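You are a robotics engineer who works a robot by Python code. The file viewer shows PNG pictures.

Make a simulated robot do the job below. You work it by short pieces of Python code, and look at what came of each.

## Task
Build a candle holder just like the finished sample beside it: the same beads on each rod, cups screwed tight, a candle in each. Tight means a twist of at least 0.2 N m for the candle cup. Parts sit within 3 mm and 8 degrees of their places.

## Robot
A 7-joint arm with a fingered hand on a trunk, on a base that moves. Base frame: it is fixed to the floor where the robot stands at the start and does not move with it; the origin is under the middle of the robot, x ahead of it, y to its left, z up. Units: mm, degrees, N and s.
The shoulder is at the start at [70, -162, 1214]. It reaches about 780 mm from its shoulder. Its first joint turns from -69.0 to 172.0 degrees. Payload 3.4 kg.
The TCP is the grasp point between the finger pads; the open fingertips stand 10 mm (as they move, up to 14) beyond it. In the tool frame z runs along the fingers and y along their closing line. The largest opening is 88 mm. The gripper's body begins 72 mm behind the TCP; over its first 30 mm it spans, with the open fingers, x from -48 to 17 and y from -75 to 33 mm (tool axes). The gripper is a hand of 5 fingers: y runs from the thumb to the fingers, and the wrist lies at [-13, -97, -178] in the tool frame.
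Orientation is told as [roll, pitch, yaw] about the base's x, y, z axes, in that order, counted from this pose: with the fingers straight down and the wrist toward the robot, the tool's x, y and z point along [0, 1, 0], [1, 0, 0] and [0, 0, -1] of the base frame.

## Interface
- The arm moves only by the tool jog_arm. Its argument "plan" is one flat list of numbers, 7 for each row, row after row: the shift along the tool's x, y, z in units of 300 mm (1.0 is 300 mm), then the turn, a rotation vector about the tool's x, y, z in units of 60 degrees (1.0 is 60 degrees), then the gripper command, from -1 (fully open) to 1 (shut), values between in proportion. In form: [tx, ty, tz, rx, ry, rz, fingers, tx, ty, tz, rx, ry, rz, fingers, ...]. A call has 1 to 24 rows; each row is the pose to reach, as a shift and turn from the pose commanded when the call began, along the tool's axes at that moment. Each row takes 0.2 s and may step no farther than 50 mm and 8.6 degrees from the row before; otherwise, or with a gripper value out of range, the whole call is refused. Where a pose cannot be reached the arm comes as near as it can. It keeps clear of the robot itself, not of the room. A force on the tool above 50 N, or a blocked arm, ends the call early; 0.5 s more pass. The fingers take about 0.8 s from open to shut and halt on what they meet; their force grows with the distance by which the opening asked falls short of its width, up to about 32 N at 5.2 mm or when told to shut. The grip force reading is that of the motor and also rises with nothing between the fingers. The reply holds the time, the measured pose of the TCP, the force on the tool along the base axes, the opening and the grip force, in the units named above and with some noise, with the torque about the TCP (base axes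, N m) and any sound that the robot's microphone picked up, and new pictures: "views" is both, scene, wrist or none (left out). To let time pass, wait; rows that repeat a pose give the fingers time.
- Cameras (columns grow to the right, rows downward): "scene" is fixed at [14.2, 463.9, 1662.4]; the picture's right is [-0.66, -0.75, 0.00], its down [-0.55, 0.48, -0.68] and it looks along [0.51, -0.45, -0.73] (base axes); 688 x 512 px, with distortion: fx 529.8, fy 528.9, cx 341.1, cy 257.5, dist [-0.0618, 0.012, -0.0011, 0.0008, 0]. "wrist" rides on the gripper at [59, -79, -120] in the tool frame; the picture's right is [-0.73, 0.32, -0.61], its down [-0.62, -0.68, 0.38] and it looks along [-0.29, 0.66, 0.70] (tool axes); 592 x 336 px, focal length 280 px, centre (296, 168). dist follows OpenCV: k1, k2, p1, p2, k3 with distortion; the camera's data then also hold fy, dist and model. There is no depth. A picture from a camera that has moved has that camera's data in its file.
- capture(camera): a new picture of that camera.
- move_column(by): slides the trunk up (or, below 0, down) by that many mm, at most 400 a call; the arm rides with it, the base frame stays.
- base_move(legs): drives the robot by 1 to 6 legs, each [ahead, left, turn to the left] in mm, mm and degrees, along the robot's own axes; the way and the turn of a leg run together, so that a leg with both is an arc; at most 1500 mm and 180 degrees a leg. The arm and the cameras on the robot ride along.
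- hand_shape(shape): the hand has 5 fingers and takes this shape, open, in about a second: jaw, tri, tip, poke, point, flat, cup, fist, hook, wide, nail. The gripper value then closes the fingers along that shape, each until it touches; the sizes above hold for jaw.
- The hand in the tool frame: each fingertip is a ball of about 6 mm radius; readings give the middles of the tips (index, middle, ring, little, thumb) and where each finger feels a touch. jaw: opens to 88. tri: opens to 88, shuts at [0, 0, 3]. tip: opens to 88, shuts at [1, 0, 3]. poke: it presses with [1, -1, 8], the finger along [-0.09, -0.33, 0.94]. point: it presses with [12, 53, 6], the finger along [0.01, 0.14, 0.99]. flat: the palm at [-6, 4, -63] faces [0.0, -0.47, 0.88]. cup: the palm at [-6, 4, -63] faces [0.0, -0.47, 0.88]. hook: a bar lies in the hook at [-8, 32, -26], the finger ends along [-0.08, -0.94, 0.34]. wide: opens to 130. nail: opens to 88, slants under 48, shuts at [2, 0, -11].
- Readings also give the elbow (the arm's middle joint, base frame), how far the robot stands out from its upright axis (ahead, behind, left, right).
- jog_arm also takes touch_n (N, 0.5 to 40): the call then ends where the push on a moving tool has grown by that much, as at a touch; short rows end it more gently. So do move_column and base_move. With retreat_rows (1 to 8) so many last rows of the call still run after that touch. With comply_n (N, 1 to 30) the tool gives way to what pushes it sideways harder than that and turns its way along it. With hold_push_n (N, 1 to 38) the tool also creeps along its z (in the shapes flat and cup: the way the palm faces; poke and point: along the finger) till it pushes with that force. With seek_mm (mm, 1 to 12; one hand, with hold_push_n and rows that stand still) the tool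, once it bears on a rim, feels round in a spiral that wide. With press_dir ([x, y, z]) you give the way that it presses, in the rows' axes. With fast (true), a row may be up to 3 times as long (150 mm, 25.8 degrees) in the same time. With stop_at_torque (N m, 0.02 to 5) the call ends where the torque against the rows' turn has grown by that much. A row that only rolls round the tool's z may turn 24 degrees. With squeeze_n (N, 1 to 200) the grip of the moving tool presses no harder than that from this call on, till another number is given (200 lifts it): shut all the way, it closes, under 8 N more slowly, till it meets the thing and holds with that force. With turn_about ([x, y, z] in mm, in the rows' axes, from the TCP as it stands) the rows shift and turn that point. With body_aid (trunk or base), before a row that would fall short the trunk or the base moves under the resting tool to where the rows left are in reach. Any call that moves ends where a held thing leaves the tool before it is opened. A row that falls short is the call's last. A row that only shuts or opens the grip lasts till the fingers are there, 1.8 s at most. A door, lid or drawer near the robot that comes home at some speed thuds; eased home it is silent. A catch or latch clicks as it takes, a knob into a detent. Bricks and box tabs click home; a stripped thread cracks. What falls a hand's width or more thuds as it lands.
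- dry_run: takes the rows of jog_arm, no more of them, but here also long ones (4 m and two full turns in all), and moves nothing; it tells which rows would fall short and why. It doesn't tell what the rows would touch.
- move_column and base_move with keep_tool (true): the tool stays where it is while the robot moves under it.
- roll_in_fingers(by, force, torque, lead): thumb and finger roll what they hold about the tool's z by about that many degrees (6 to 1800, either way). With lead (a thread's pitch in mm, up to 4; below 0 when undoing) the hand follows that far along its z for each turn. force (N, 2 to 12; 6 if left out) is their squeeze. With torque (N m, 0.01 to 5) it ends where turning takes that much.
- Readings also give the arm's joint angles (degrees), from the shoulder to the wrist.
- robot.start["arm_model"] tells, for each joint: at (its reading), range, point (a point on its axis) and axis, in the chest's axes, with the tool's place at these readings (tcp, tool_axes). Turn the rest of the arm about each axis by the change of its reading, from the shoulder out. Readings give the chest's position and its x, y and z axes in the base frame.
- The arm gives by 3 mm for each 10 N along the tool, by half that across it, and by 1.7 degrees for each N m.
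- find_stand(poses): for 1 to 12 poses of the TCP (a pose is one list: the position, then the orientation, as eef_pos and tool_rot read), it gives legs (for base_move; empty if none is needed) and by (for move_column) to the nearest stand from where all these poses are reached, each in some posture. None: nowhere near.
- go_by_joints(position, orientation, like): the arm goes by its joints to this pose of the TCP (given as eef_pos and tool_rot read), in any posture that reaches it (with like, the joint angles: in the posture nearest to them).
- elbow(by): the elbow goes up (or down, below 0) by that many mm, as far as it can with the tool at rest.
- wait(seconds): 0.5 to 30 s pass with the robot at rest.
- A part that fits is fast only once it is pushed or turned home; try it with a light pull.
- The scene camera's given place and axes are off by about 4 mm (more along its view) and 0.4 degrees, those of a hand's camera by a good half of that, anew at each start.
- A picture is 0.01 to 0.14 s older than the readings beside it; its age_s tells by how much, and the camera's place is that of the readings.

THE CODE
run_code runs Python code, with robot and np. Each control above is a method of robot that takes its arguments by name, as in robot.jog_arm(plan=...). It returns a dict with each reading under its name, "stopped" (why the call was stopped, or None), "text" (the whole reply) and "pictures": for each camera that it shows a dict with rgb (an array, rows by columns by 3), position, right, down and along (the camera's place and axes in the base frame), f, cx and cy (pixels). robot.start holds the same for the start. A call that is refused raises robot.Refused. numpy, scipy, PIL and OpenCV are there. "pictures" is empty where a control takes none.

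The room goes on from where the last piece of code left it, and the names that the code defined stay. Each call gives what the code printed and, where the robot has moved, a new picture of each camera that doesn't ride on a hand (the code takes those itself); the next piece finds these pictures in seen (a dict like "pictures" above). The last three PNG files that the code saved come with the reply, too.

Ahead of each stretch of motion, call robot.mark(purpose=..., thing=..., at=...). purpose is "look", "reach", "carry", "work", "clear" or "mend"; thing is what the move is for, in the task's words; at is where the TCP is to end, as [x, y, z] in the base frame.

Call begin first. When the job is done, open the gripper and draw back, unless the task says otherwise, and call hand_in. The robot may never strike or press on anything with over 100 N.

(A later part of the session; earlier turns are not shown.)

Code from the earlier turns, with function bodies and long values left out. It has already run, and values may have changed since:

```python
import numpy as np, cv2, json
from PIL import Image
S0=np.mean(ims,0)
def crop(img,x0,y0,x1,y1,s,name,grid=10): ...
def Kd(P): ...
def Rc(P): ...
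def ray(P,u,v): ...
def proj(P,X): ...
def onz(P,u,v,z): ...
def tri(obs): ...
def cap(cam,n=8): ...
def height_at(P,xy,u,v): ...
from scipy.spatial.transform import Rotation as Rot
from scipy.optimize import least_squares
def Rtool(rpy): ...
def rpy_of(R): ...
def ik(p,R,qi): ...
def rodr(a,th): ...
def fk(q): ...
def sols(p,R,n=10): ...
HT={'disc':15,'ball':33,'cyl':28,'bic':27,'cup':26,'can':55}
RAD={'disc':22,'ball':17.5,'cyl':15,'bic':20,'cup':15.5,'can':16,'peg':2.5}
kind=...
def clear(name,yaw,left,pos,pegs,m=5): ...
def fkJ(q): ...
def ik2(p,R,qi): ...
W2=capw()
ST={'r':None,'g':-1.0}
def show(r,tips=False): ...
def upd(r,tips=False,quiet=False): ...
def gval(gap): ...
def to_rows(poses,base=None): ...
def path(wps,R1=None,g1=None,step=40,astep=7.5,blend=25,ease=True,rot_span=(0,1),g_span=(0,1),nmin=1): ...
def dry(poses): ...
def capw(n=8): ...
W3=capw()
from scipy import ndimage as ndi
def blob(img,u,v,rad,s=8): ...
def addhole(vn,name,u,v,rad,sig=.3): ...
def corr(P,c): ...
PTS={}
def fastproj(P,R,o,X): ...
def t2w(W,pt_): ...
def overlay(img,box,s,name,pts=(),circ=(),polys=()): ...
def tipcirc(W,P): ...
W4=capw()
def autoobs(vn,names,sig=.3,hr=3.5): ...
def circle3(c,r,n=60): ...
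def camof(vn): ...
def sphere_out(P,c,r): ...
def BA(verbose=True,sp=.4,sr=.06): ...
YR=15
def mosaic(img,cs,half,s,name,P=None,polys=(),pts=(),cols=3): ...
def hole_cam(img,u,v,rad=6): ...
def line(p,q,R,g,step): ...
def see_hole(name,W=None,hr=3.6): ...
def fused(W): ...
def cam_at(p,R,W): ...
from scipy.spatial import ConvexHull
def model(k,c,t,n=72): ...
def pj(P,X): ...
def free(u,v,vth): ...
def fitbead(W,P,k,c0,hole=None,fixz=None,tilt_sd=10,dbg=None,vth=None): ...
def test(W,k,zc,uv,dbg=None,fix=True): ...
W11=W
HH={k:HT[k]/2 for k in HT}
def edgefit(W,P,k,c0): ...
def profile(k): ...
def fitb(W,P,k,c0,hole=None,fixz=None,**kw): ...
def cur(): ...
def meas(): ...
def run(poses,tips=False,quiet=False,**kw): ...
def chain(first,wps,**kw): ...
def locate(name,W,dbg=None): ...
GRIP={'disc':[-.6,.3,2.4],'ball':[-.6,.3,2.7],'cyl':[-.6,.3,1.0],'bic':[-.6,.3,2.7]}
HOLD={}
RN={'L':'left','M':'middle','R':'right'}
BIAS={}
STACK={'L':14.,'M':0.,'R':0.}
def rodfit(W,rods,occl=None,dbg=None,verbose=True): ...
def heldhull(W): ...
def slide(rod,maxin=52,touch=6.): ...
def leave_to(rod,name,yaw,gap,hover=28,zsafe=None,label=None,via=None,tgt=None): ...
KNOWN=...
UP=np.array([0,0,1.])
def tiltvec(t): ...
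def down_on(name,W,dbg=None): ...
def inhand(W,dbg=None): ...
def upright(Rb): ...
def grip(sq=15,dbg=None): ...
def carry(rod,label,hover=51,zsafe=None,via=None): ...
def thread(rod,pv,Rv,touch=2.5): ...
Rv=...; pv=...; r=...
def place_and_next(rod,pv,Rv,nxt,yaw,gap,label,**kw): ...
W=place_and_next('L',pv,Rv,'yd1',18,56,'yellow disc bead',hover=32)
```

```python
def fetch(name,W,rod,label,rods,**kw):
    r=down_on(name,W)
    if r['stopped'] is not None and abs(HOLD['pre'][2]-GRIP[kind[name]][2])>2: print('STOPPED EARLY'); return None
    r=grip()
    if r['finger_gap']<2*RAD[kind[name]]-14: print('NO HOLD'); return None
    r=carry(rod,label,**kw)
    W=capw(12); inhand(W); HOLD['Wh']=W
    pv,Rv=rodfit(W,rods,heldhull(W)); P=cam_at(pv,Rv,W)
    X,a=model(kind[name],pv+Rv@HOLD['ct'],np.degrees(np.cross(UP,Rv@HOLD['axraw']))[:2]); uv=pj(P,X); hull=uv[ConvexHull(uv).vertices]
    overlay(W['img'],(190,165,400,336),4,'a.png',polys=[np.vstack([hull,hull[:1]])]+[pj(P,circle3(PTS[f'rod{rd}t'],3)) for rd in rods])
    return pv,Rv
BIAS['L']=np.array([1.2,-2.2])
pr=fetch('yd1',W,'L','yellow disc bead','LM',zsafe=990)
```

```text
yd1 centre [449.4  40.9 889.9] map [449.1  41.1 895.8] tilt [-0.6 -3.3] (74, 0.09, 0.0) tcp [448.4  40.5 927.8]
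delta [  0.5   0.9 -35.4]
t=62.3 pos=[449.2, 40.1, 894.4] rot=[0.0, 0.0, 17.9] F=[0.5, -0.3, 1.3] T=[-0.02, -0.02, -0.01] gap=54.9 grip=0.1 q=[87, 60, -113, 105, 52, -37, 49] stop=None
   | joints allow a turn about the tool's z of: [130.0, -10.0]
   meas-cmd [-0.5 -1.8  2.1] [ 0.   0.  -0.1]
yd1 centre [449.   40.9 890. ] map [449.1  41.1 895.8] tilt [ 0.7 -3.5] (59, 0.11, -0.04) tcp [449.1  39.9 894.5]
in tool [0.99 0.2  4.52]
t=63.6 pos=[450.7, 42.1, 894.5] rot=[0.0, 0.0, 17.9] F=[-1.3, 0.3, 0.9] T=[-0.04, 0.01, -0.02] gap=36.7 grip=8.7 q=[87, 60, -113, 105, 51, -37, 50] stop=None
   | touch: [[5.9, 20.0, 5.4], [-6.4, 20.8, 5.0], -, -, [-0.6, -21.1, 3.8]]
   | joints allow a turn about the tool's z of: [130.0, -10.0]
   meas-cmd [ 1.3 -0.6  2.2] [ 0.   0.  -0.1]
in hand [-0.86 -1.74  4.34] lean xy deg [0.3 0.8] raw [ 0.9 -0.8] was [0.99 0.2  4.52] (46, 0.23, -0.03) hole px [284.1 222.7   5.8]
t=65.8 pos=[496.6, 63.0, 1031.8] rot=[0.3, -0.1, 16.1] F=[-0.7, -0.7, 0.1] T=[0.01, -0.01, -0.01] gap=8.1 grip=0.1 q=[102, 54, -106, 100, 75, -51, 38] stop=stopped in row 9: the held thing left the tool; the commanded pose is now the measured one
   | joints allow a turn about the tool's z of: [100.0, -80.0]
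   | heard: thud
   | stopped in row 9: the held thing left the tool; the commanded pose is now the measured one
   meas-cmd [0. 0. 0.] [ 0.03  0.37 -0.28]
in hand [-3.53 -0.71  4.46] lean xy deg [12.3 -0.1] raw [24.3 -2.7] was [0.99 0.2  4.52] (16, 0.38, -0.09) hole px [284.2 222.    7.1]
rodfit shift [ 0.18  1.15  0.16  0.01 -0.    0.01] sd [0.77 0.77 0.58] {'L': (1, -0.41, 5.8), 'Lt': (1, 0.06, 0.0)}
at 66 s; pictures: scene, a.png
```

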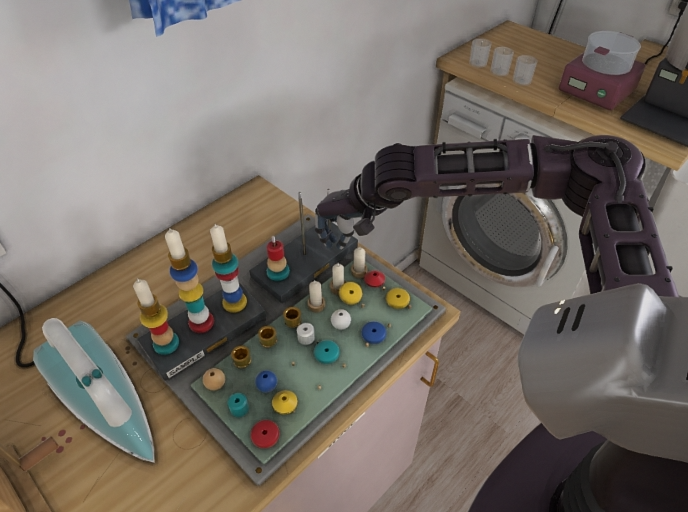

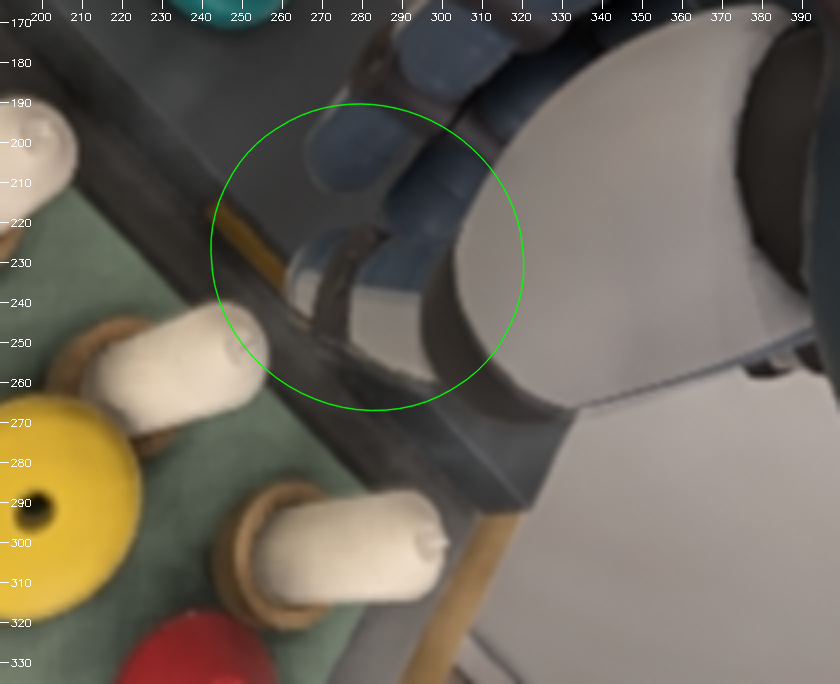

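```python
Wd=capw(12); Sd=cap('scene',12)
overlay(Wd['img'],(60,130,340,336),4,'a.png')
a=overlay(Sd['img'],(300,235,420,345),5,None); b_=overlay(S0,(300,235,420,345),5,None)
Image.fromarray(np.hstack([a,b_])).save('b.png')
pf,Rf=fused(Wd); P=cam_at(pf,Rf,Wd); b=blob(Wd['img'],198,292,4.5); top=onz(P,b[0],b[1],895.8); print(top)
bs=blob(Sd['img'],350,291,2); print(onz(camof('S'),bs[0],bs[1],895.8), tri([(P,b[0],b[1]),(camof('S'),bs[0],bs[1])]))
print(fitb(Wd,P,'disc',top-[0,0,5.8],b,None,vth=340,dbg='c.png'))
```

```text
[480.34938485  40.40478286 895.8       ]
[481.97275472  40.58027076 895.8       ] (array([480.23923591,  41.27994907, 897.84161721]), [array([ 0.1, -0.8]), array([0.3, 0. ])])
(array([480.72017075,  41.80466986, 897.82331948]), array([ -2.12834659, -24.51228368]), array([-0.41479173,  0.03601543,  0.90920334]), (84, 0.12, -0.0))
at 66 s; pictures: a.png, b.png, c.png
```

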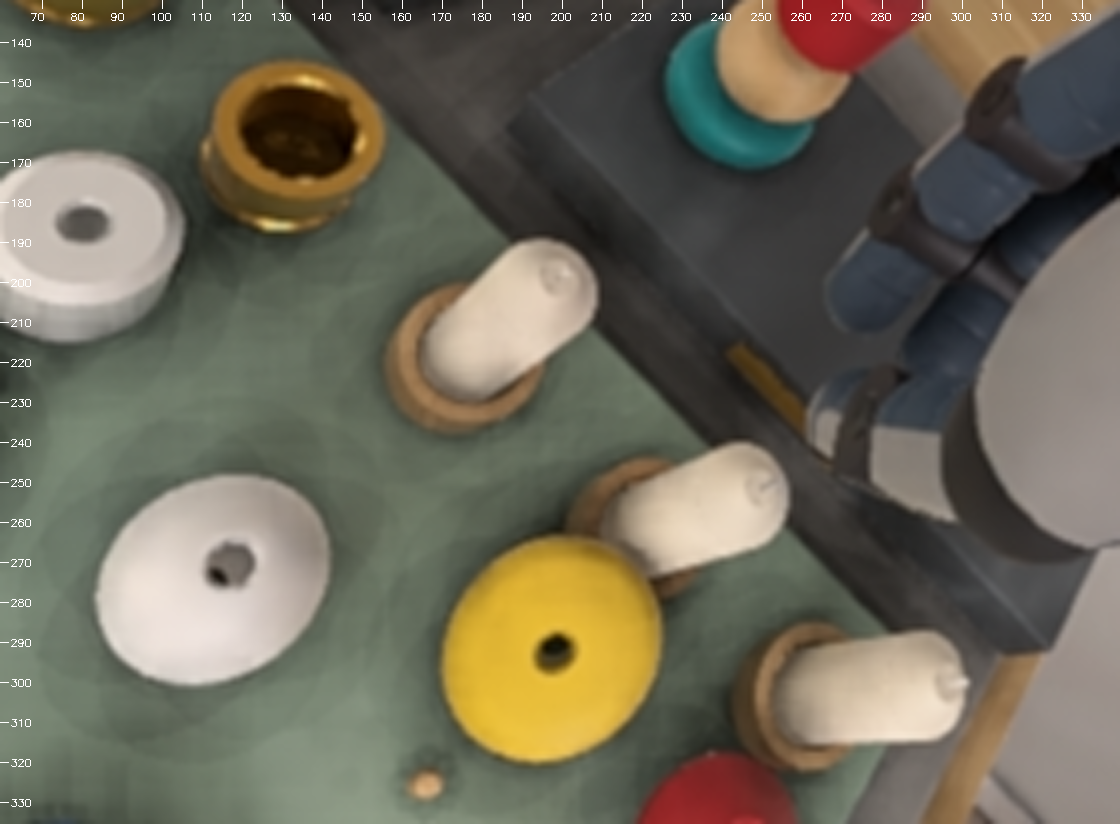

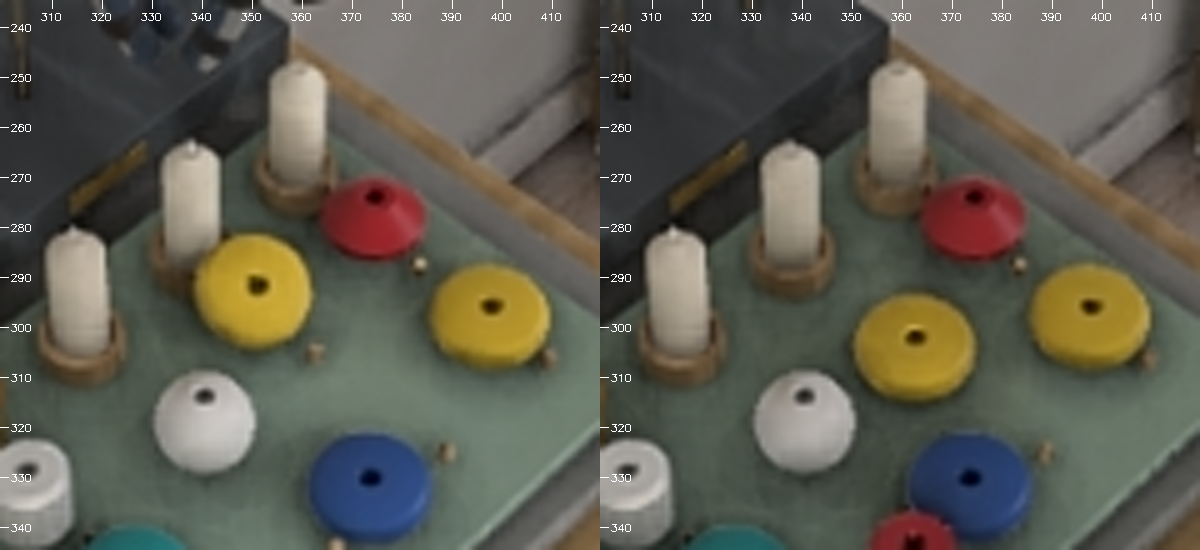

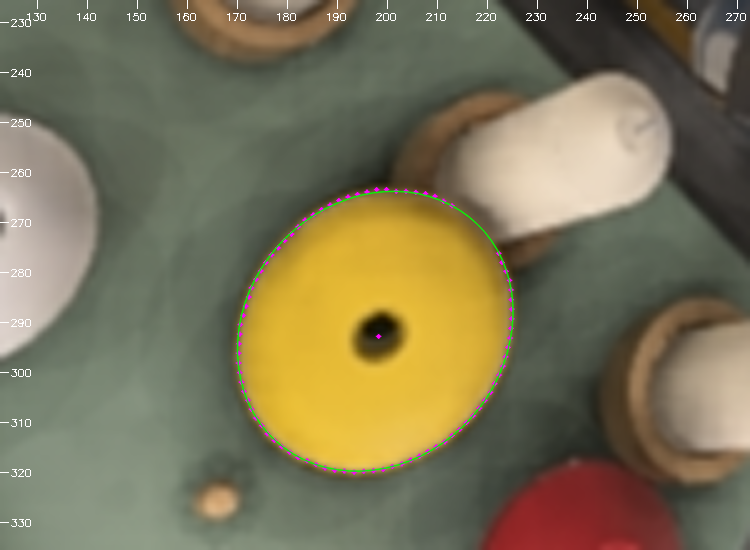

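```python
Sc=camof('S'); C2=camof('W2')
Pd=cam_at(*fused(Wd),Wd)
# candle tops (centre of the top face) in three views
for n,s_,w2,wd in [('can1',(314,281.8),(127.8,149.3),(199,198)),('can2',(337.4,264.5),(166.8,173.3),(250,250.5)),('can3',(359,248.3),(202.8,196),(296.5,300))]:
    X,e=tri([(Sc,*s_),(C2,*w2),(Pd,*wd)]); PTS[n]=X; print(n,X.round(1),e)
def edges(W,P,k,c,t,vth=340,rg=2.5,usefree=True):
    img=cv2.GaussianBlur(W['img'].astype(np.float32),(0,0),.5)
    X,a=model(k,c,t); uv=pj(P,X); hull=uv[ConvexHull(uv).vertices]; hull=np.vstack([hull,hull[:1]])
    s=np.r_[0,np.cumsum(np.linalg.norm(np.diff(hull,axis=0),axis=1))]; si=np.linspace(0,s[-1],int(min(90,s[-1]/1.5)),endpoint=False)
    pts=np.c_[np.interp(si,s,hull[:,0]),np.interp(si,s,hull[:,1])]; tg_=np.roll(pts,-1,0)-np.roll(pts,1,0); N=np.c_[tg_[:,1],-tg_[:,0]]; N/=np.linalg.norm(N,axis=1)[:,None]
    N*=np.sign(((pts-pts.mean(0))*N).sum(1))[:,None]; E=[];NN=[];ds=np.arange(-rg-1,rg+1.01,.25)
    for q,nv in zip(pts,N):
        if usefree and not free(*q,vth): continue
        sm=q+np.outer(ds,nv); col=np.stack([ndi.map_coordinates(img[:,:,ch],[sm[:,1],sm[:,0]],order=1) for ch in range(3)],1)
        gr=np.linalg.norm(col[4:]-col[:-4],axis=1); i=gr.argmax()
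        if gr[i]<7 or i in(0,len(gr)-1): continue
        lo,hi=max(0,i-4),min(len(gr),i+5); w_=np.clip(gr[lo:hi]-.6*gr[i],0,None); E.append(q+nv*(ds[2:-2][lo:hi]@w_/w_.sum())); NN.append(nv)
    return np.array(E),np.array(NN)
def multifit(k,views,c,t,onmat=None):
    x=np.r_[c,t,np.zeros(3*len(views))]
    for it in range(3):
        D=[]
        for i,(W,P,hole,vth,uf) in enumerate(views):
            E,N=edges(W,P,k,x[:3]+x[5+3*i:8+3*i],x[3:5],vth,(4,2.5,2)[it] if uf else 1.5,uf); D.append((E,N))
        def f(y):
            r_=[y[5:]/.5]
            for i,((W,P,hole,vth,uf),(E,N)) in enumerate(zip(views,D)):
                cc=y[:3]+y[5+3*i:8+3*i]; X,a=model(k,cc,y[3:5]); uv=pj(P,X); r_.append(((uv@N.T).max(0)-(E*N).sum(1))/.7)
                if hole is not None: r_.append((pj(P,cc+a*HH[k])[0]-hole[:2])/.3)
            if onmat: r_.append([(model(k,y[:3],y[3:5])[0][:,2].min()-onmat)/.4])
            return np.concatenate(r_)
        s=least_squares(f,x,loss='soft_l1'); x=s.x
    print('centre',x[:3].round(1),'tilt',x[3:5].round(1),'lowest',model(k,x[:3],x[3:5])[0][:,2].min().round(1),'view shifts',x[5:].round(1),'sd',np.sqrt(np.diag(np.linalg.inv(s.jac.T@s.jac)))[:5].round(1)); return x
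vs=[(Wd,Pd,np.array(b),340,True),(Sd,Sc,np.array(bs),999,False)]
x=multifit('disc',vs,[481,41.8,897],[-2,-24]); x=multifit('disc',vs,x[:3],x[3:5],882.8)
cD=x[:3]; nD=tiltvec(x[3:5])
def Rplane(n,yaw):
    v=np.cross(UP,n); return Rot.from_rotvec(v/np.linalg.norm(v)*np.arccos(n[2])).as_matrix()@Rtool([0,0,yaw])
for yaw in (50,60,70):
    R=Rplane(nD,yaw); T=np.array([cD+R@t for t in ([7,31.5,0],[-7.5,31.5,0],[0,-31.5,0])]); 
    print(yaw,rpy_of(R).round(0),T.round(0).tolist(),'bic',(np.linalg.norm(T[2,:2]-PTS['redbic'][:2])-27).round(1),'candle',(np.linalg.norm(T[1,:2]-PTS['can2'][:2])-17.5).round(1),'ring',(np.linalg.norm(T[1,:2]-PTS['can2'][:2])-22.5).round(1))
R=Rplane(nD,62); ps=path([cD+nD*85,cD+nD*36,cD+nD*2.5],R,gval(52),rot_span=(0,.6)); dry(ps)
```

```text
can1 [509.3 103.9 948.5] [array([0.3, 0.1]), array([0.5, 0. ]), array([-0.5, -0.9])]
can2 [512.5  46.7 951. ] [array([ 0.2, -0.2]), array([0.4, 0.2]), array([-1.1, -0.8])]
can3 [517.2 -11.1 950.3] [array([ 0.5, -0.2]), array([ 0.2, -0.1]), array([-0.9, -0.9])]
centre [481.1  42.4 896.7] tilt [ -2. -22.] lowest 883.9 view shifts [-0.1 -0.7  0.3  0.1  0.7 -0.3] sd [0.6 0.9 1.1 2.  2.1]
centre [481.3  42.1 895.9] tilt [ -2.8 -22.5] lowest 882.9 view shifts [-0.2 -0.6  0.6  0.2  0.6 -0.2] sd [0.5 0.7 0.6 1.9 2. ]
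50 [-19. -12.  52.] [[495.0, 71.0, 900.0], [506.0, 62.0, 905.0], [462.0, 18.0, 889.0]] bic 9.1 candle -1.0 ring -6.0
60 [-21.  -9.  62.] [[491.0, 73.0, 898.0], [502.0, 66.0, 903.0], [467.0, 15.0, 891.0]] bic 4.6 candle 4.3 ring -0.7
70 [-22.  -5.  71.] [[486.0, 74.0, 896.0], [498.0, 69.0, 901.0], [471.0, 12.0, 893.0]] bic 1.1 candle 9.3 ring 4.3
every row is in reach
fingertips at the last pose, as now bent (base frame): [[479.0, 54.0, 892.0], [490.0, 47.0, 897.0], [477.0, 31.0, 946.0], [482.0, 26.0, 955.0], [477.0, 36.0, 894.0]]
at 66 s; pictures: scene
```

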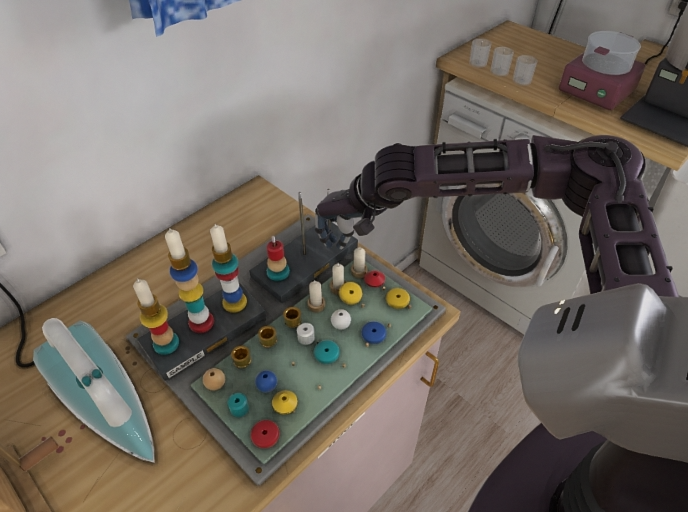

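```python
e0=np.array([468.2,-283.8,1211.6]); Rt=Rtool([.1,.1,0])
def tool_at(u,v,xt):
    o,r_=ray(Sc,u,v); o=Rt.T@(o-e0); r_=Rt.T@r_; return o+r_*(xt-o[0])/r_[0]
for nm,uv,xt in [('PIP',(500,57.5),-22),('DIP',(511,63.5),-22),('idxMCP',(492,41),10),('idxPIP',(479.5,51),9),('idxDIP',(476,68.5),7),('idxtip',(474.5,74),6.3),('thumbtip',(525,95),0),('thumbIP',(524,84),0),('thumbMP',(523,67),0),('thumbbase',(520,47),0)]:
    print(nm,tool_at(*uv,xt).round(0))
R=Rplane(nD,65); tcp=cD+nD*2.7
for t in ([-22,24,-42],[-22,5,-38],[-35,20,-48],[-33,4,-44],[-40,20,-72],[-8,45,-20],[-8,40,-45]):
    X=tcp+R@t; dxy=np.linalg.norm(X[:2]-PTS['can2'][:2])-11; dz=X[2]-951; print(t,X.round(0),'gap to candle 2',round(np.hypot(max(dxy,0),max(dz,0))-7,1))
```

```text
PIP [-22.  23. -29.]
DIP [-22.  -1. -27.]
idxMCP [ 10.  24. -67.]
idxPIP [  9.  46. -42.]
idxDIP [ 7. 48. -9.]
idxtip [ 6. 49.  3.]
thumbtip [  0. -53.   2.]
thumbIP [  0. -46. -15.]
thumbMP [  0. -37. -42.]
thumbbase [  0. -23. -71.]
[-22, 24, -42] [492.  57. 948.] gap to candle 2 4.8
[-22, 5, -38] [486.  40. 942.] gap to candle 2 9.4
[-35, 20, -48] [499.  48. 958.] gap to candle 2 0.3
[-33, 4, -44] [493.  34. 952.] gap to candle 2 5.5
[-40, 20, -72] [494.  47. 982.] gap to candle 2 24.7
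[-8, 45, -20] [497.  81. 925.] gap to candle 2 19.4
[-8, 40, -45] [486.  78. 948.] gap to candle 2 22.8
at 66 s; pictures: none, as the robot has not moved
```

```python
pegs=[onz(Sc,u,v,886)[:2] for u,v in [(343.5,365),(388.3,325),(409,306.5),(383.3,287.2),(317,343),(293,411),(362.8,305.3)]]; print(np.round(pegs))
b=PTS['yd2']; robot.mark(purpose='reach',thing='yellow disc bead',at=[float(b[0]),float(b[1]),892.])
ps=path([[b[0],b[1],b[2]+85],[b[0],b[1],b[2]+32]],Rtool([0,0,48]),gval(56),blend=30,rot_span=(0,.8),g_span=(0,.7))
r=run(ps)
W=capw(6); locate('yd2',W); P=cam_at(*fused(W),W); overlay(W['img'],(130,90,400,320),3,'a.png',circ=tipcirc(W,P))
def down_on(name,W,dbg=None):
    k=kind[name]; c,t,pf,Rf=locate(name,W); p,Rm=cur()
    delta=(c-Rf@GRIP[k])-pf; print('delta',delta.round(1)); q=p+delta
    if k=='disc':
        ps=[(p+np.r_[delta[:2]*a,delta[2]*b_],Rm,ST['g']) for a,b_ in [(.6,.18),(1,.45),(1,.7)]]+[(q+[0,0,z],Rm,ST['g']) for z in (5,2.5,1,-.2,-1.4,-2.6,-3.8,-5,-6)]
        r=run(ps,touch_n=2.)
    else:
        r=run([(p+np.r_[delta[:2]*a,delta[2]*b_],Rm,ST['g']) for a,b_ in [(.6,.18),(1,.45),(1,.72),(1,.92),(1,1)]],touch_n=4.)
    W2_=capw(6); c2,t2,pf,Rf=locate(name,W2_,dbg); ct=Rf.T@(c2-pf); print('in tool',ct.round(2))
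    HOLD.clear(); HOLD.update(name=name,pre=ct,bias=Rf.T@(tiltvec(t2)-UP),Wpre=W2_)
    return r
```

```text
[[376. 152.]
 [386.  36.]
 [391. -22.]
 [456. -18.]
 [440. 157.]
 [365. 268.]
 [449.  41.]]
t=68.5 pos=[416.6, -15.7, 925.4] rot=[0.3, 0.4, 47.5] F=[0.3, 0.0, 0.2] T=[0.01, 0.01, -0.03] gap=54.4 grip=0.0 q=[89, 70, -109, 98, 106, -38, -31] stop=None
   | joints allow a turn about the tool's z of: [10.0, -70.0]
   meas-cmd [-0.4  2.1 -2.3] [-0.09  0.49 -0.5 ]
yd2 centre [419.1 -18.5 890. ] map [417.  -17.8 895.7] tilt [ 0.7 -3.9] (68, 0.1, -0.01) tcp [416.8 -15.3 925.5]
at 68 s; pictures: scene, a.png
```

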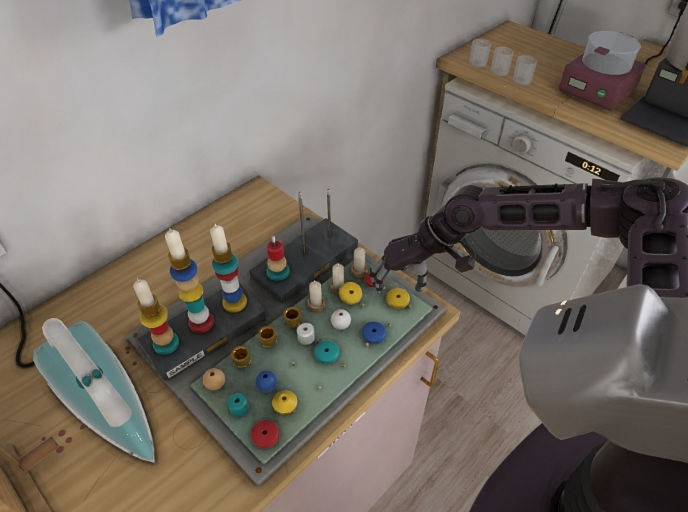

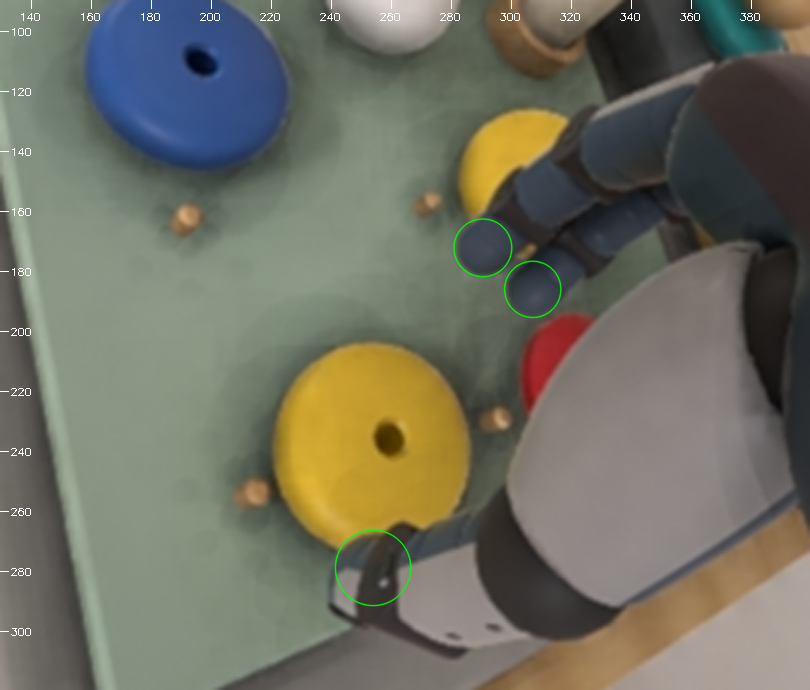

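```python
for k in GRIP: GRIP[k][1]=-1.2
def contacts(r):
    t=r.get('touch'); out=[]
    if t is None:
        return None
    for i in(0,1,4):
        out.append(None if t[i] is None else round(t[i][2]-r['fingertips'][i][2],1))
    return out
def grip(sq=8,dbg=None,lift=0.):
    p,Rm=cur(); k=kind[HOLD['name']]; e=np.clip((HOLD['pre']-GRIP[k])*.6,-1.2,1.2); tp=p+Rm@np.r_[e[:2],-lift]
    r=run([(tp,Rm,gval(2*RAD[k]+1)),(tp,Rm,1.0),(tp,Rm,1.0)],squeeze_n=sq,tips=True)
    W=capw(6); inhand(W,dbg); return r
r=down_on('yd2',W)
if r['stopped'] is not None and abs(HOLD['pre'][2]-2)<2:
    r=grip(8); print(r.get('touch'))
```

```text
yd2 centre [419.1 -18.5 890. ] map [417.  -17.8 895.7] tilt [ 0.7 -3.9] (68, 0.1, -0.01) tcp [416.8 -15.3 925.5]
delta [  2.7  -1.8 -33.1]
t=71.7 pos=[419.2, -17.3, 891.8] rot=[0.3, 0.4, 47.5] F=[-0.2, -0.4, 1.0] T=[0.0, -0.06, -0.01] gap=54.1 grip=0.0 q=[84, 68, -108, 94, 108, -33, -35] stop=stopped in row 12: the force on the tool changed by as much as was asked; the commanded pose now lies on the row's line, as far along as the tool got
   | touch: [-, [-11.3, 34.4, 10.3], -, -, -]
   | joints allow a turn about the tool's z of: [0.0, -70.0]
   | stopped in row 12: the force on the tool changed by as much as was asked; the commanded pose now lies on the row's line, as far along as the tool got
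   meas-cmd [-0.5  2.3  0. ] [-0.09  0.49 -0.5 ]
yd2 centre [418.2 -19.  890. ] map [417.  -17.8 895.7] tilt [ 1.3 -3.3] (54, 0.17, -0.0) tcp [419.1 -17.9 891.5]
in tool [-0.06 -1.38  1.55]
t=72.9 pos=[419.0, -17.7, 891.5] rot=[0.4, 0.5, 47.5] F=[0.2, 0.6, -0.1] T=[0.02, -0.05, 0.0] gap=38.9 grip=8.0 q=[84, 68, -108, 94, 108, -33, -35] stop=None
   | mean force: [0.25, -0.14, 0.59]
   | fingertips: [[7.2, 26.2, 3.1], [-7.2, 26.5, 3.3], [-21.2, -5.9, -51.6], [-30.6, -5.7, -56.3], [-0.7, -24.1, 2.0]]
   | touch: [[6.8, 21.9, 3.1], [-5.3, 21.5, 3.3], -, -, [1.4, -20.1, 1.9]]
   | joints allow a turn about the tool's z of: [0.0, -70.0]
   meas-cmd [-0.4  1.8 -0.3] [-0.1   0.63 -0.5 ]
in hand [0.03 0.95 1.42] lean xy deg [0.9 0.1] raw [ 3. -2.] was [-0.06 -1.38  1.55] (47, 0.21, -0.06) hole px [287.6 216.1   6.1]
[[6.8, 21.9, 3.1], [-5.3, 21.5, 3.3], None, None, [1.4, -20.1, 1.9]]
at 73 s; pictures: scene
```

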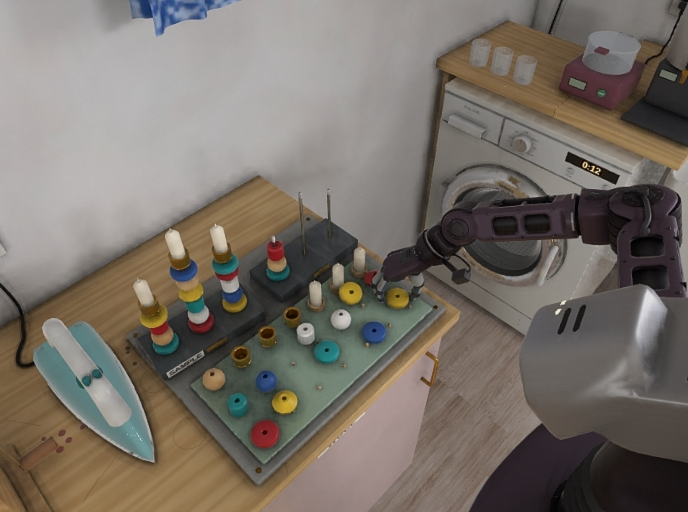

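```python
for k in GRIP: GRIP[k][1]=-.4
def over(rod,label,rods,**kw):
    r=carry(rod,label,**kw)
    if r['stopped'] is not None: return None
    W=capw(12); inhand(W); HOLD['Wh']=W
    pv,Rv=rodfit(W,rods,heldhull(W)); P=cam_at(pv,Rv,W)
    X,a=model(kind[HOLD['name']],pv+Rv@HOLD['ct'],np.degrees(np.cross(UP,Rv@HOLD['axraw']))[:2]); uv=pj(P,X); hull=uv[ConvexHull(uv).vertices]
    overlay(W['img'],(190,165,400,336),4,'a.png',polys=[np.vstack([hull,hull[:1]])]+[pj(P,circle3(PTS[f'rod{rd}t'],3)) for rd in rods])
    return pv,Rv
BIAS['L']=np.array([1.0,-1.0])
pr=over('L','yellow disc bead','LM',zsafe=1000)
```

```text
t=75.9 pos=[608.7, 117.5, 1044.8] rot=[1.0, 0.6, 14.6] F=[0.2, -0.4, -0.2] T=[-0.02, 0.01, 0.01] gap=38.9 grip=7.9 q=[99, 30, -104, 62, 90, -51, 22] stop=None
   | touch: [[6.0, 22.5, 3.4], [-6.6, 21.8, 3.4], -, -, [0.6, -19.7, 1.8]]
   | joints allow a turn about the tool's z of: [80.0, -40.0]
   meas-cmd [ 1.4 -0.2 -1.6] [-0.12  0.7  -0.4 ]
in hand [0.18 0.49 1.39] lean xy deg [ 0.5 -0.4] raw [ 2.1 -2.9] was [-0.06 -1.38  1.55] (48, 0.17, 0.0) hole px [287.6 217.1   5.7]
rodfit shift [-0.03  0.52 -0.25  0.    0.    0.  ] sd [0.52 0.57 0.59] {'M': (16, 0.08, 5.7), 'Mt': (1, -0.05, 0.0)}
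at 76 s; pictures: scene, a.png
```

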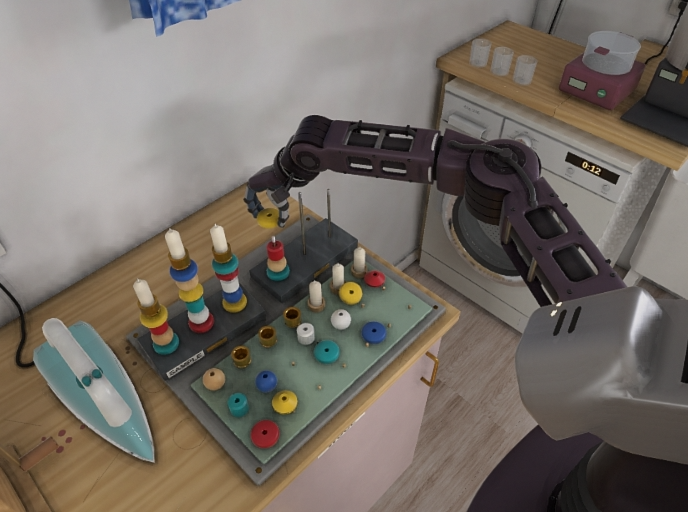

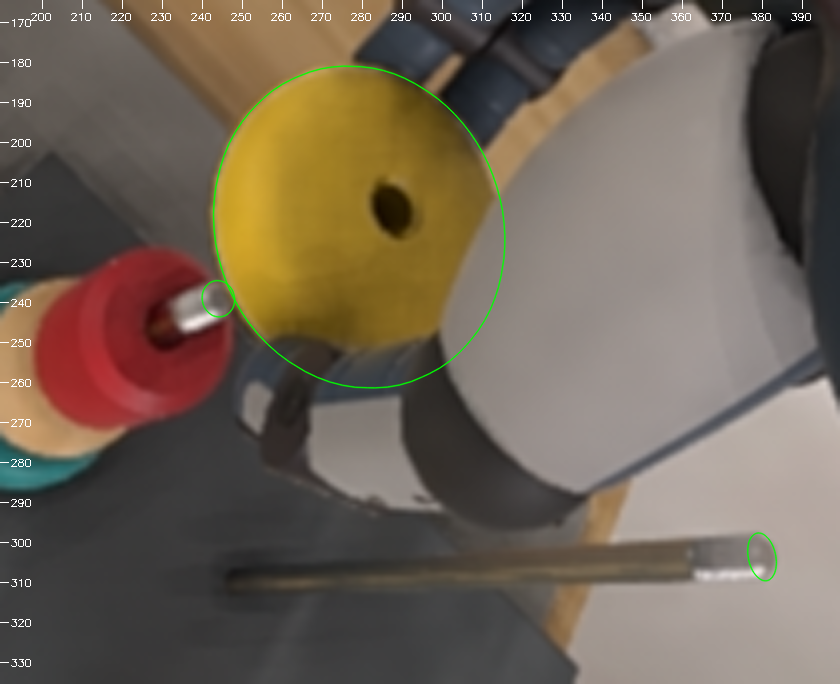

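```python
r=thread('L',*pr)
if r['stopped'] is None: r=slide('L')
a=overlay(W3['img'],(270,0,470,110),5,None)
b_=overlay(W4['img'],(245,85,345,165),5,None); c_=overlay(Wd['img'],(85,125,185,205),5,None)
Image.fromarray(np.vstack([a,np.hstack([b_,c_])])).save('a.png')
```

```text
mouth to tip [ -0.27  -1.67 -39.49] turn [0. 0. 0.]
t=79.7 pos=[607.1, 117.9, 993.9] rot=[1.0, 0.5, 14.6] F=[1.1, 0.5, 0.3] T=[0.01, -0.05, -0.01] gap=38.9 grip=8.0 q=[94, 30, -106, 63, 86, -45, 24] stop=None
   | touch: [[6.1, 21.8, 2.9], [-5.8, 22.0, 3.2], -, -, [1.7, -20.0, 1.0]]
   | joints allow a turn about the tool's z of: [80.0, -40.0]
   meas-cmd [ 0.1  1.9 -2. ] [-0.09  0.61 -0.4 ]
depth 13.0
slide to 988.1 left to fall 1.5
t=80.5 pos=[608.3, 116.6, 985.6] rot=[1.0, 0.5, 14.6] F=[2.1, -1.2, 1.7] T=[0.01, -0.03, 0.02] gap=38.9 grip=7.8 q=[93, 30, -106, 62, 86, -44, 24] stop=None
   | touch: [[6.2, 21.9, 3.6], [-6.2, 22.1, 3.4], -, -, [1.1, -19.9, 2.3]]
   | joints allow a turn about the tool's z of: [80.0, -40.0]
   meas-cmd [ 1.3  0.6 -2.5] [-0.09  0.61 -0.4 ]
at 81 s; pictures: scene, a.png
```

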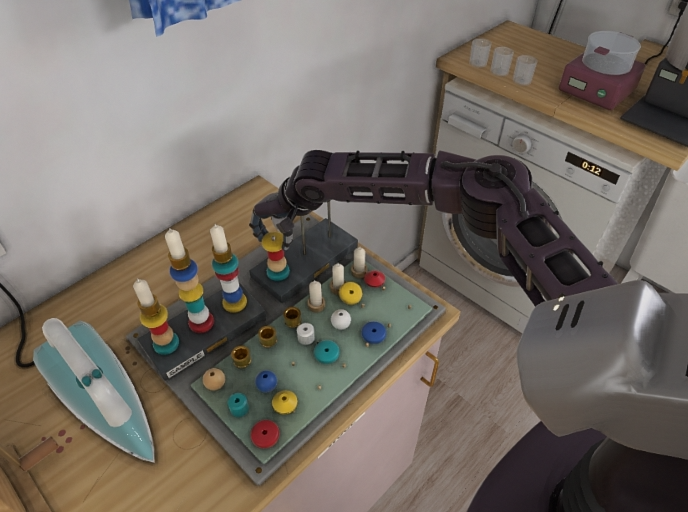

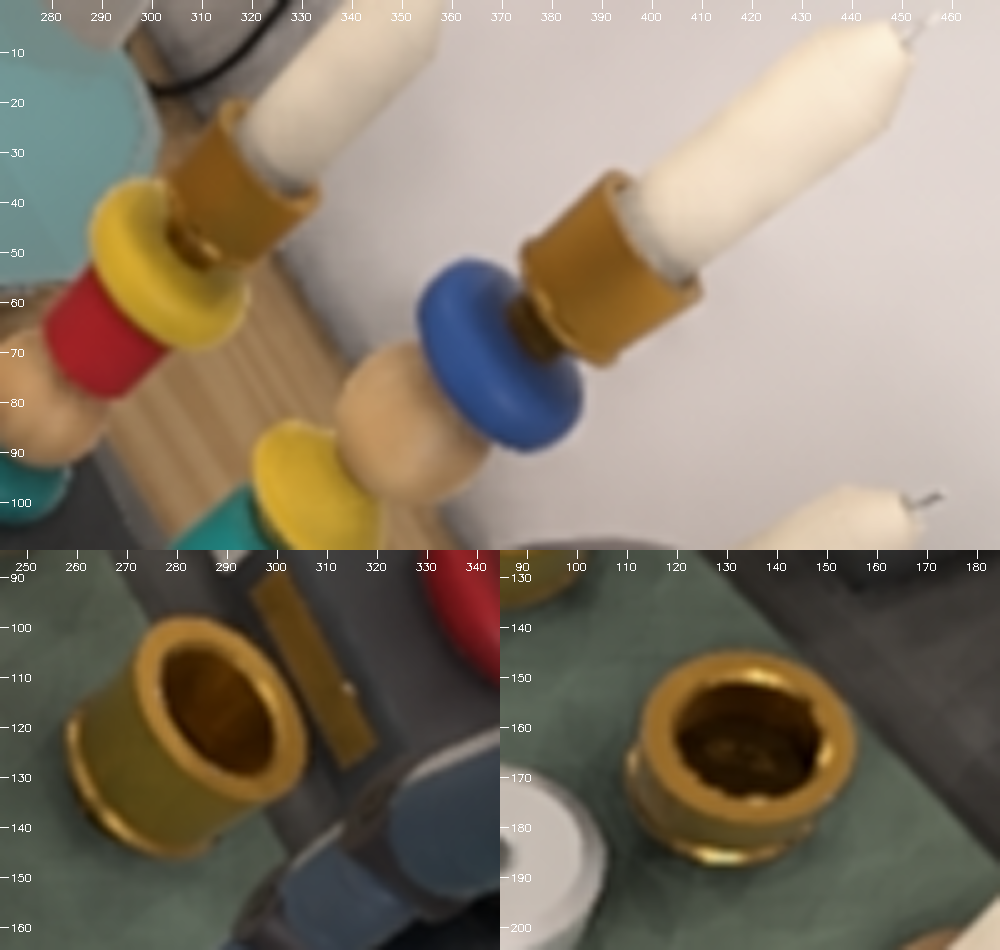

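```python
CUP={'R':14.3,'Rf':15.,'L':24.}
_prof=profile
def profile(k):
    if k=='cup': return np.array([[CUP['R'],0],[CUP['R'],-CUP['L']+2],[CUP['Rf'],-CUP['L']+1.5],[CUP['Rf'],-CUP['L']+.5],[CUP['Rf']-1,-CUP['L']]])
    return _prof(k)
C3,C4,C11=camof('W3'),camof('W4'),camof('W11')
init={'cup1':[(Sc,239.7,353.8),(C4,289.8,115.3),(C3,238,159)],'cup2':[(Sc,266.7,333.3),(C3,264.7,203),(C2,36.3,107.8)],'cup3':[(Sc,291.5,313.8),(C2,81.5,136),(Pd,135.3,162)]}
for n,o in init.items():
    X,e=tri(o); PTS[n]=X; print(n,X.round(1),e)
cv=[('cup1',W4,C4),('cup1',W3,C3),('cup1',W11,C11),('cup2',W3,C3),('cup2',W2,C2),('cup3',W2,C2),('cup3',Wd,Pd)]
x=np.r_[PTS['cup1'][:2],PTS['cup2'][:2],PTS['cup3'][:2],PTS['cup1'][2],14.3,15,22]
def setc(y): CUP.update(R=y[7],Rf=y[8],L=y[9]); return {f'cup{i+1}':np.r_[y[2*i:2*i+2],y[6]] for i in range(3)}
for it in range(4):
    cs=setc(x); D=[edges(W_,P_,'cup',cs[n],(0,0),340,(3,2.5,2,1.5)[it]) for n,W_,P_ in cv]
    def f(y):
        cs=setc(y); return np.concatenate([((pj(P_,model('cup',cs[n],(0,0))[0])@N.T).max(0)-(E*N).sum(1))/.5 for (n,W_,P_),(E,N) in zip(cv,D)])
    s=least_squares(f,x,loss='soft_l1'); x=s.x
cs=setc(x); PTS.update(cs); print(x.round(2),np.median(np.abs(s.fun))*.5)
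ims=[]
for n,W_,P_ in (cv[0],cv[2],cv[6]):
    c=cs[n]; u,v=pj(P_,c-[0,0,12])[0].astype(int)
    ims.append(overlay(W_['img'],(u-40,v-40,u+40,v+40),5,None,polys=[pj(P_,circle3(c,CUP['R'])),pj(P_,circle3(c,10.5)),pj(P_,circle3(c-[0,0,CUP['L']-1],CUP['Rf'])),pj(P_,circle3(np.r_[c[:2],882],6))]))
Image.fromarray(np.hstack(ims)).save('a.png')
# sample: middle column
X,e=tri([(Sc,169.2,230.3),(C3,450.5,9)]); print('sample candle M top',X.round(1),e)
X,e=tri([(Sc,215,225.5),(C3,451,101)]); print('sample candle R top',X.round(1),e)
```

```text
cup1 [494.4 277.9 911.9] [array([ 0.2, -0.4]), array([-1.1,  0.5]), array([ 0.1, -0.6])]
cup2 [499.4 220.3 911.2] [array([-0.4, -0.2]), array([0.2, 0.4]), array([-0.5,  0.4])]
cup3 [504.8 161.5 909.6] [array([0.1, 0. ]), array([1.1, 0.3]), array([-1.3, -0.9])]
[495.2  277.51 499.76 219.62 504.34 160.22 912.2   15.29  14.99  21.47] 0.3158617958318075
sample candle M top [ 603.9  291.7 1127.3] [array([ 0.1, -0.2]), array([-0.4, -0.1])]
sample candle R top [ 601.4  222.1 1094. ] [array([-0.3,  0.4]), array([0.8, 0.4])]
at 81 s; pictures: a.png
```

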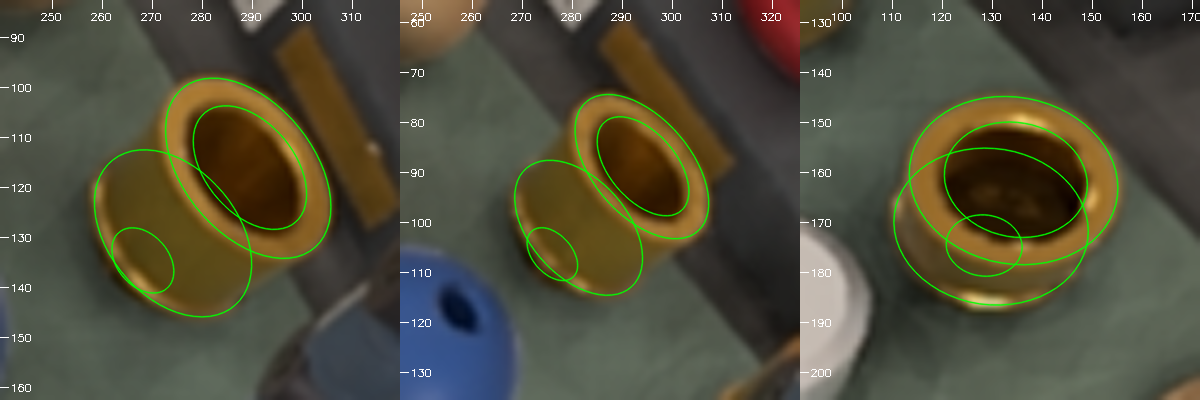

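```python
RAD['cup']=15.; HT['cup']=30.
r=leave_to('L','cup3',15,53,hover=48,label='candle cup')
r=upd(robot.hand_shape(shape='tip'),tips=True); ST['g']=-1.
W=capw(6); P=cam_at(*fused(W),W); c=PTS['cup3']
overlay(W['img'],(130,60,450,336),3,'a.png',circ=tipcirc(W,P),polys=[pj(P,circle3(c,CUP['R'])),pj(P,circle3(c,10.7))])
S=cap('scene',8); overlay(S['img'],(240,220,360,340),7,'b.png');
```

```text
released: gap 52.8 [] None
t=83.8 pos=[503.5, 163.1, 957.8] rot=[0.3, 0.6, 14.4] F=[-0.2, -0.4, -0.6] T=[-0.01, 0.03, 0.03] gap=51.8 grip=0.0 q=[96, 38, -112, 98, 59, -48, 62] stop=None
   | joints allow a turn about the tool's z of: [100.0, -20.0]
   meas-cmd [-0.8  2.9 -2.4] [ 0.14  0.66 -0.6 ]
t=84.7 pos=[503.1, 162.9, 957.7] rot=[0.1, 0.3, 14.5] F=[-0.3, -0.4, 0.3] T=[-0.03, 0.04, -0.01] gap=82.9 grip=0.0 q=[96, 38, -112, 98, 58, -49, 62] stop=None
   | fingertips: [[1.7, 49.5, 2.6], [-6.5, -3.9, -38.0], [-19.9, -6.0, -45.7], [-29.7, -6.5, -52.1], [0.7, -49.8, 1.3]]
at 85 s; pictures: scene, a.png, b.png
```

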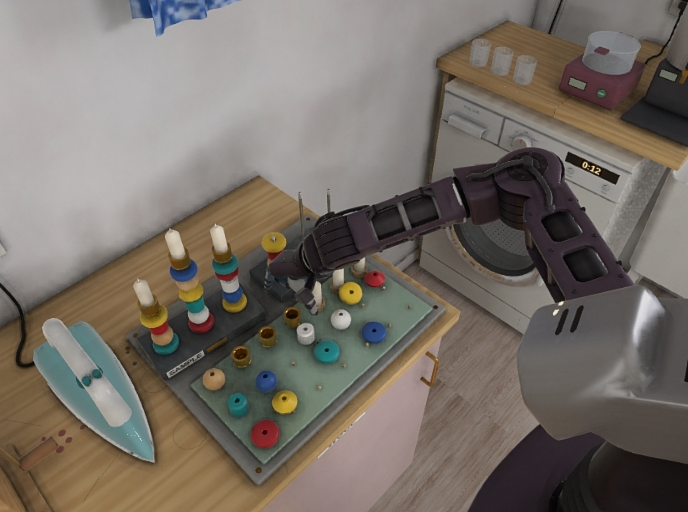

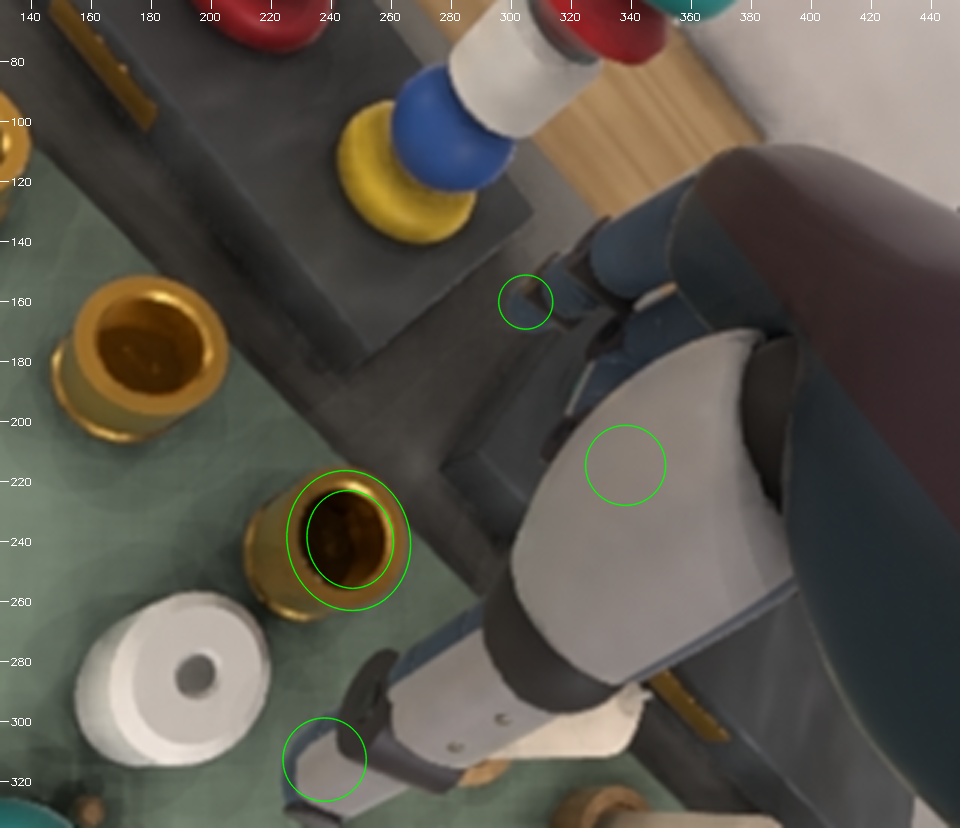

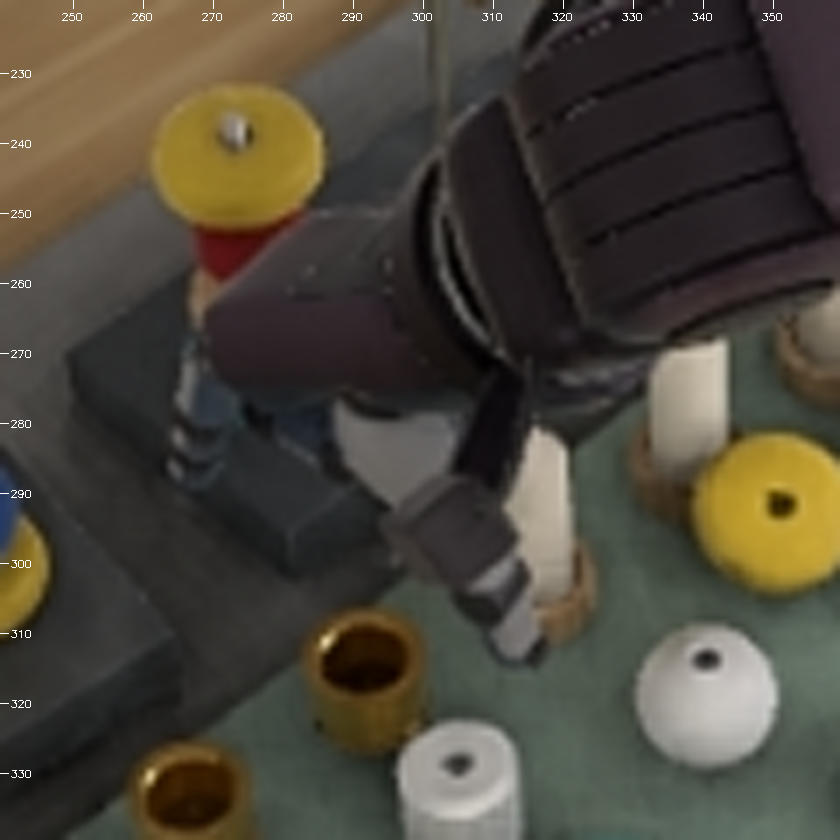

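```python
CUP['Ri']=10.7
def ringedges(W,P,X,vth,rg):
    img=cv2.GaussianBlur(W['img'].astype(np.float32),(0,0),.5); pts=pj(P,X); tg_=np.roll(pts,-1,0)-np.roll(pts,1,0); N=np.c_[tg_[:,1],-tg_[:,0]]; N/=np.linalg.norm(N,axis=1)[:,None]
    N*=np.sign(((pts-pts.mean(0))*N).sum(1))[:,None]; E=[];NN=[];ds=np.arange(-rg-1,rg+1.01,.25)
    for q,nv in zip(pts,N):
        if not free(*q,vth): continue
        sm=q+np.outer(ds,nv); col=np.stack([ndi.map_coordinates(img[:,:,ch],[sm[:,1],sm[:,0]],order=1) for ch in range(3)],1)
        col=np.log(np.minimum(col.sum(1),330)+25); gr=col[4:]-col[:-4]; i=gr.argmax()
        if gr[i]<.08 or i in(0,len(gr)-1): continue
        lo,hi=max(0,i-4),min(len(gr),i+5); w_=np.clip(gr[lo:hi]-.6*gr[i],0,None); E.append(q+nv*(ds[2:-2][lo:hi]@w_/w_.sum())); NN.append(nv)
    return np.array(E),np.array(NN)
def cupring(c,t,r,n=48,dz=0):
    a=np.linspace(0,2*np.pi,n,endpoint=False); Rr=Rot.from_rotvec(np.radians([t[0],t[1],0])).as_matrix(); return np.c_[r*np.cos(a),r*np.sin(a),dz+0*a]@Rr.T+c
def fitcup(W,P,c0,t0=(0,0),z=None,zsd=.2,dbg=None,tilt_sd=10,fitRi=True):
    pf,Rf=fused(W); vth=pj(cam_at(pf,Rf,W),pf+Rf@W['tips'][4])[0,1]-19; x=np.r_[c0,t0,CUP['Ri']]; z=c0[2] if z is None else z
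    for rg in (5,3.5,2.5,2):
        E,N=edges(W,P,'cup',x[:3],x[3:5],vth,rg); E2,N2=ringedges(W,P,cupring(x[:3],x[3:5],x[5]),vth,min(rg,4))
        def f(y):
            return np.r_[((pj(P,model('cup',y[:3],y[3:5])[0])@N.T).max(0)-(E*N).sum(1))/.6,((pj(P,cupring(y[:3],y[3:5],y[5],96))@N2.T).max(0)-(E2*N2).sum(1))/.6,(y[2]-z)/zsd*2,y[3:5]/tilt_sd,(y[5]-CUP['Ri'])/.1]
        s=least_squares(f,x,loss='soft_l1'); x=s.x
    if dbg:
        cc=pj(P,x[:3])[0].astype(int)-[8,0]; cl=lambda a:np.vstack([a,a[:1]])
        overlay(W['img'],(cc[0]-60,cc[1]-50,cc[0]+60,cc[1]+55),6,dbg,pts=list(E)+list(E2),polys=[cl(pj(P,cupring(x[:3],x[3:5],r_,48,dz))) for r_,dz in((CUP['R'],0),(x[5],0),(CUP['Rf'],-CUP['L']+1))])
    return x[:3],x[3:5],(len(E),len(E2),round(float(np.median(np.abs(s.fun))*.6),2),round(x[5],2))
pf,Rf=fused(W); c,t,q=fitcup(W,cam_at(pf,Rf,W),PTS['cup3']); print(c.round(1),t.round(1),q,pf.round(1))
GRIP['cup']=[1.2,0,-7.5]
p,Rm=cur(); dR=Rtool([0,0,45])@Rf.T; R1=dR@Rm; tcp=c-Rtool([0,0,45])@GRIP['cup']; q=p+(tcp-pf)+[0,0,26]
r=run(path([q+[0,0,10],q],R1,gval(41),blend=5,rot_span=(0,.85),g_span=(0,.8)),tips=True)
W=capw(8); pf,Rf=fused(W); c,t,q=fitcup(W,cam_at(pf,Rf,W),PTS['cup3'],dbg='a.png'); print(c.round(1),t.round(1),q,pf.round(1),'in tool',(Rf.T@(c-pf)).round(1))
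```

```text
[503.2 161.6 912.2] [-0.7 -1.7] (82, 48, 0.3, np.float64(10.37)) [503.6 162.9 957.7]
t=86.4 pos=[504.3, 160.5, 931.0] rot=[0.5, 0.1, 45.4] F=[0.5, 0.6, 0.0] T=[0.01, 0.01, 0.01] gap=48.0 grip=0.1 q=[92, 39, -113, 87, 92, -31, 3] stop=None
   | fingertips: [[-0.2, 29.1, 2.8], [-7.1, -3.0, -39.2], [-19.9, -6.0, -45.7], [-29.7, -6.5, -52.1], [0.2, -29.8, 3.6]]
   | joints allow a turn about the tool's z of: [0.0, 0.0]
   meas-cmd [-0.6  2.4 -2.3] [ 0.1   0.72 -0.07]
[503.9 161.5 912.3] [ 1.3 -2.8] (71, 48, 0.41, np.float64(10.26)) [504.2 160.1 932.1] in tool [ 1.1  0.8 19.9]
at 86 s; pictures: scene, a.png
```

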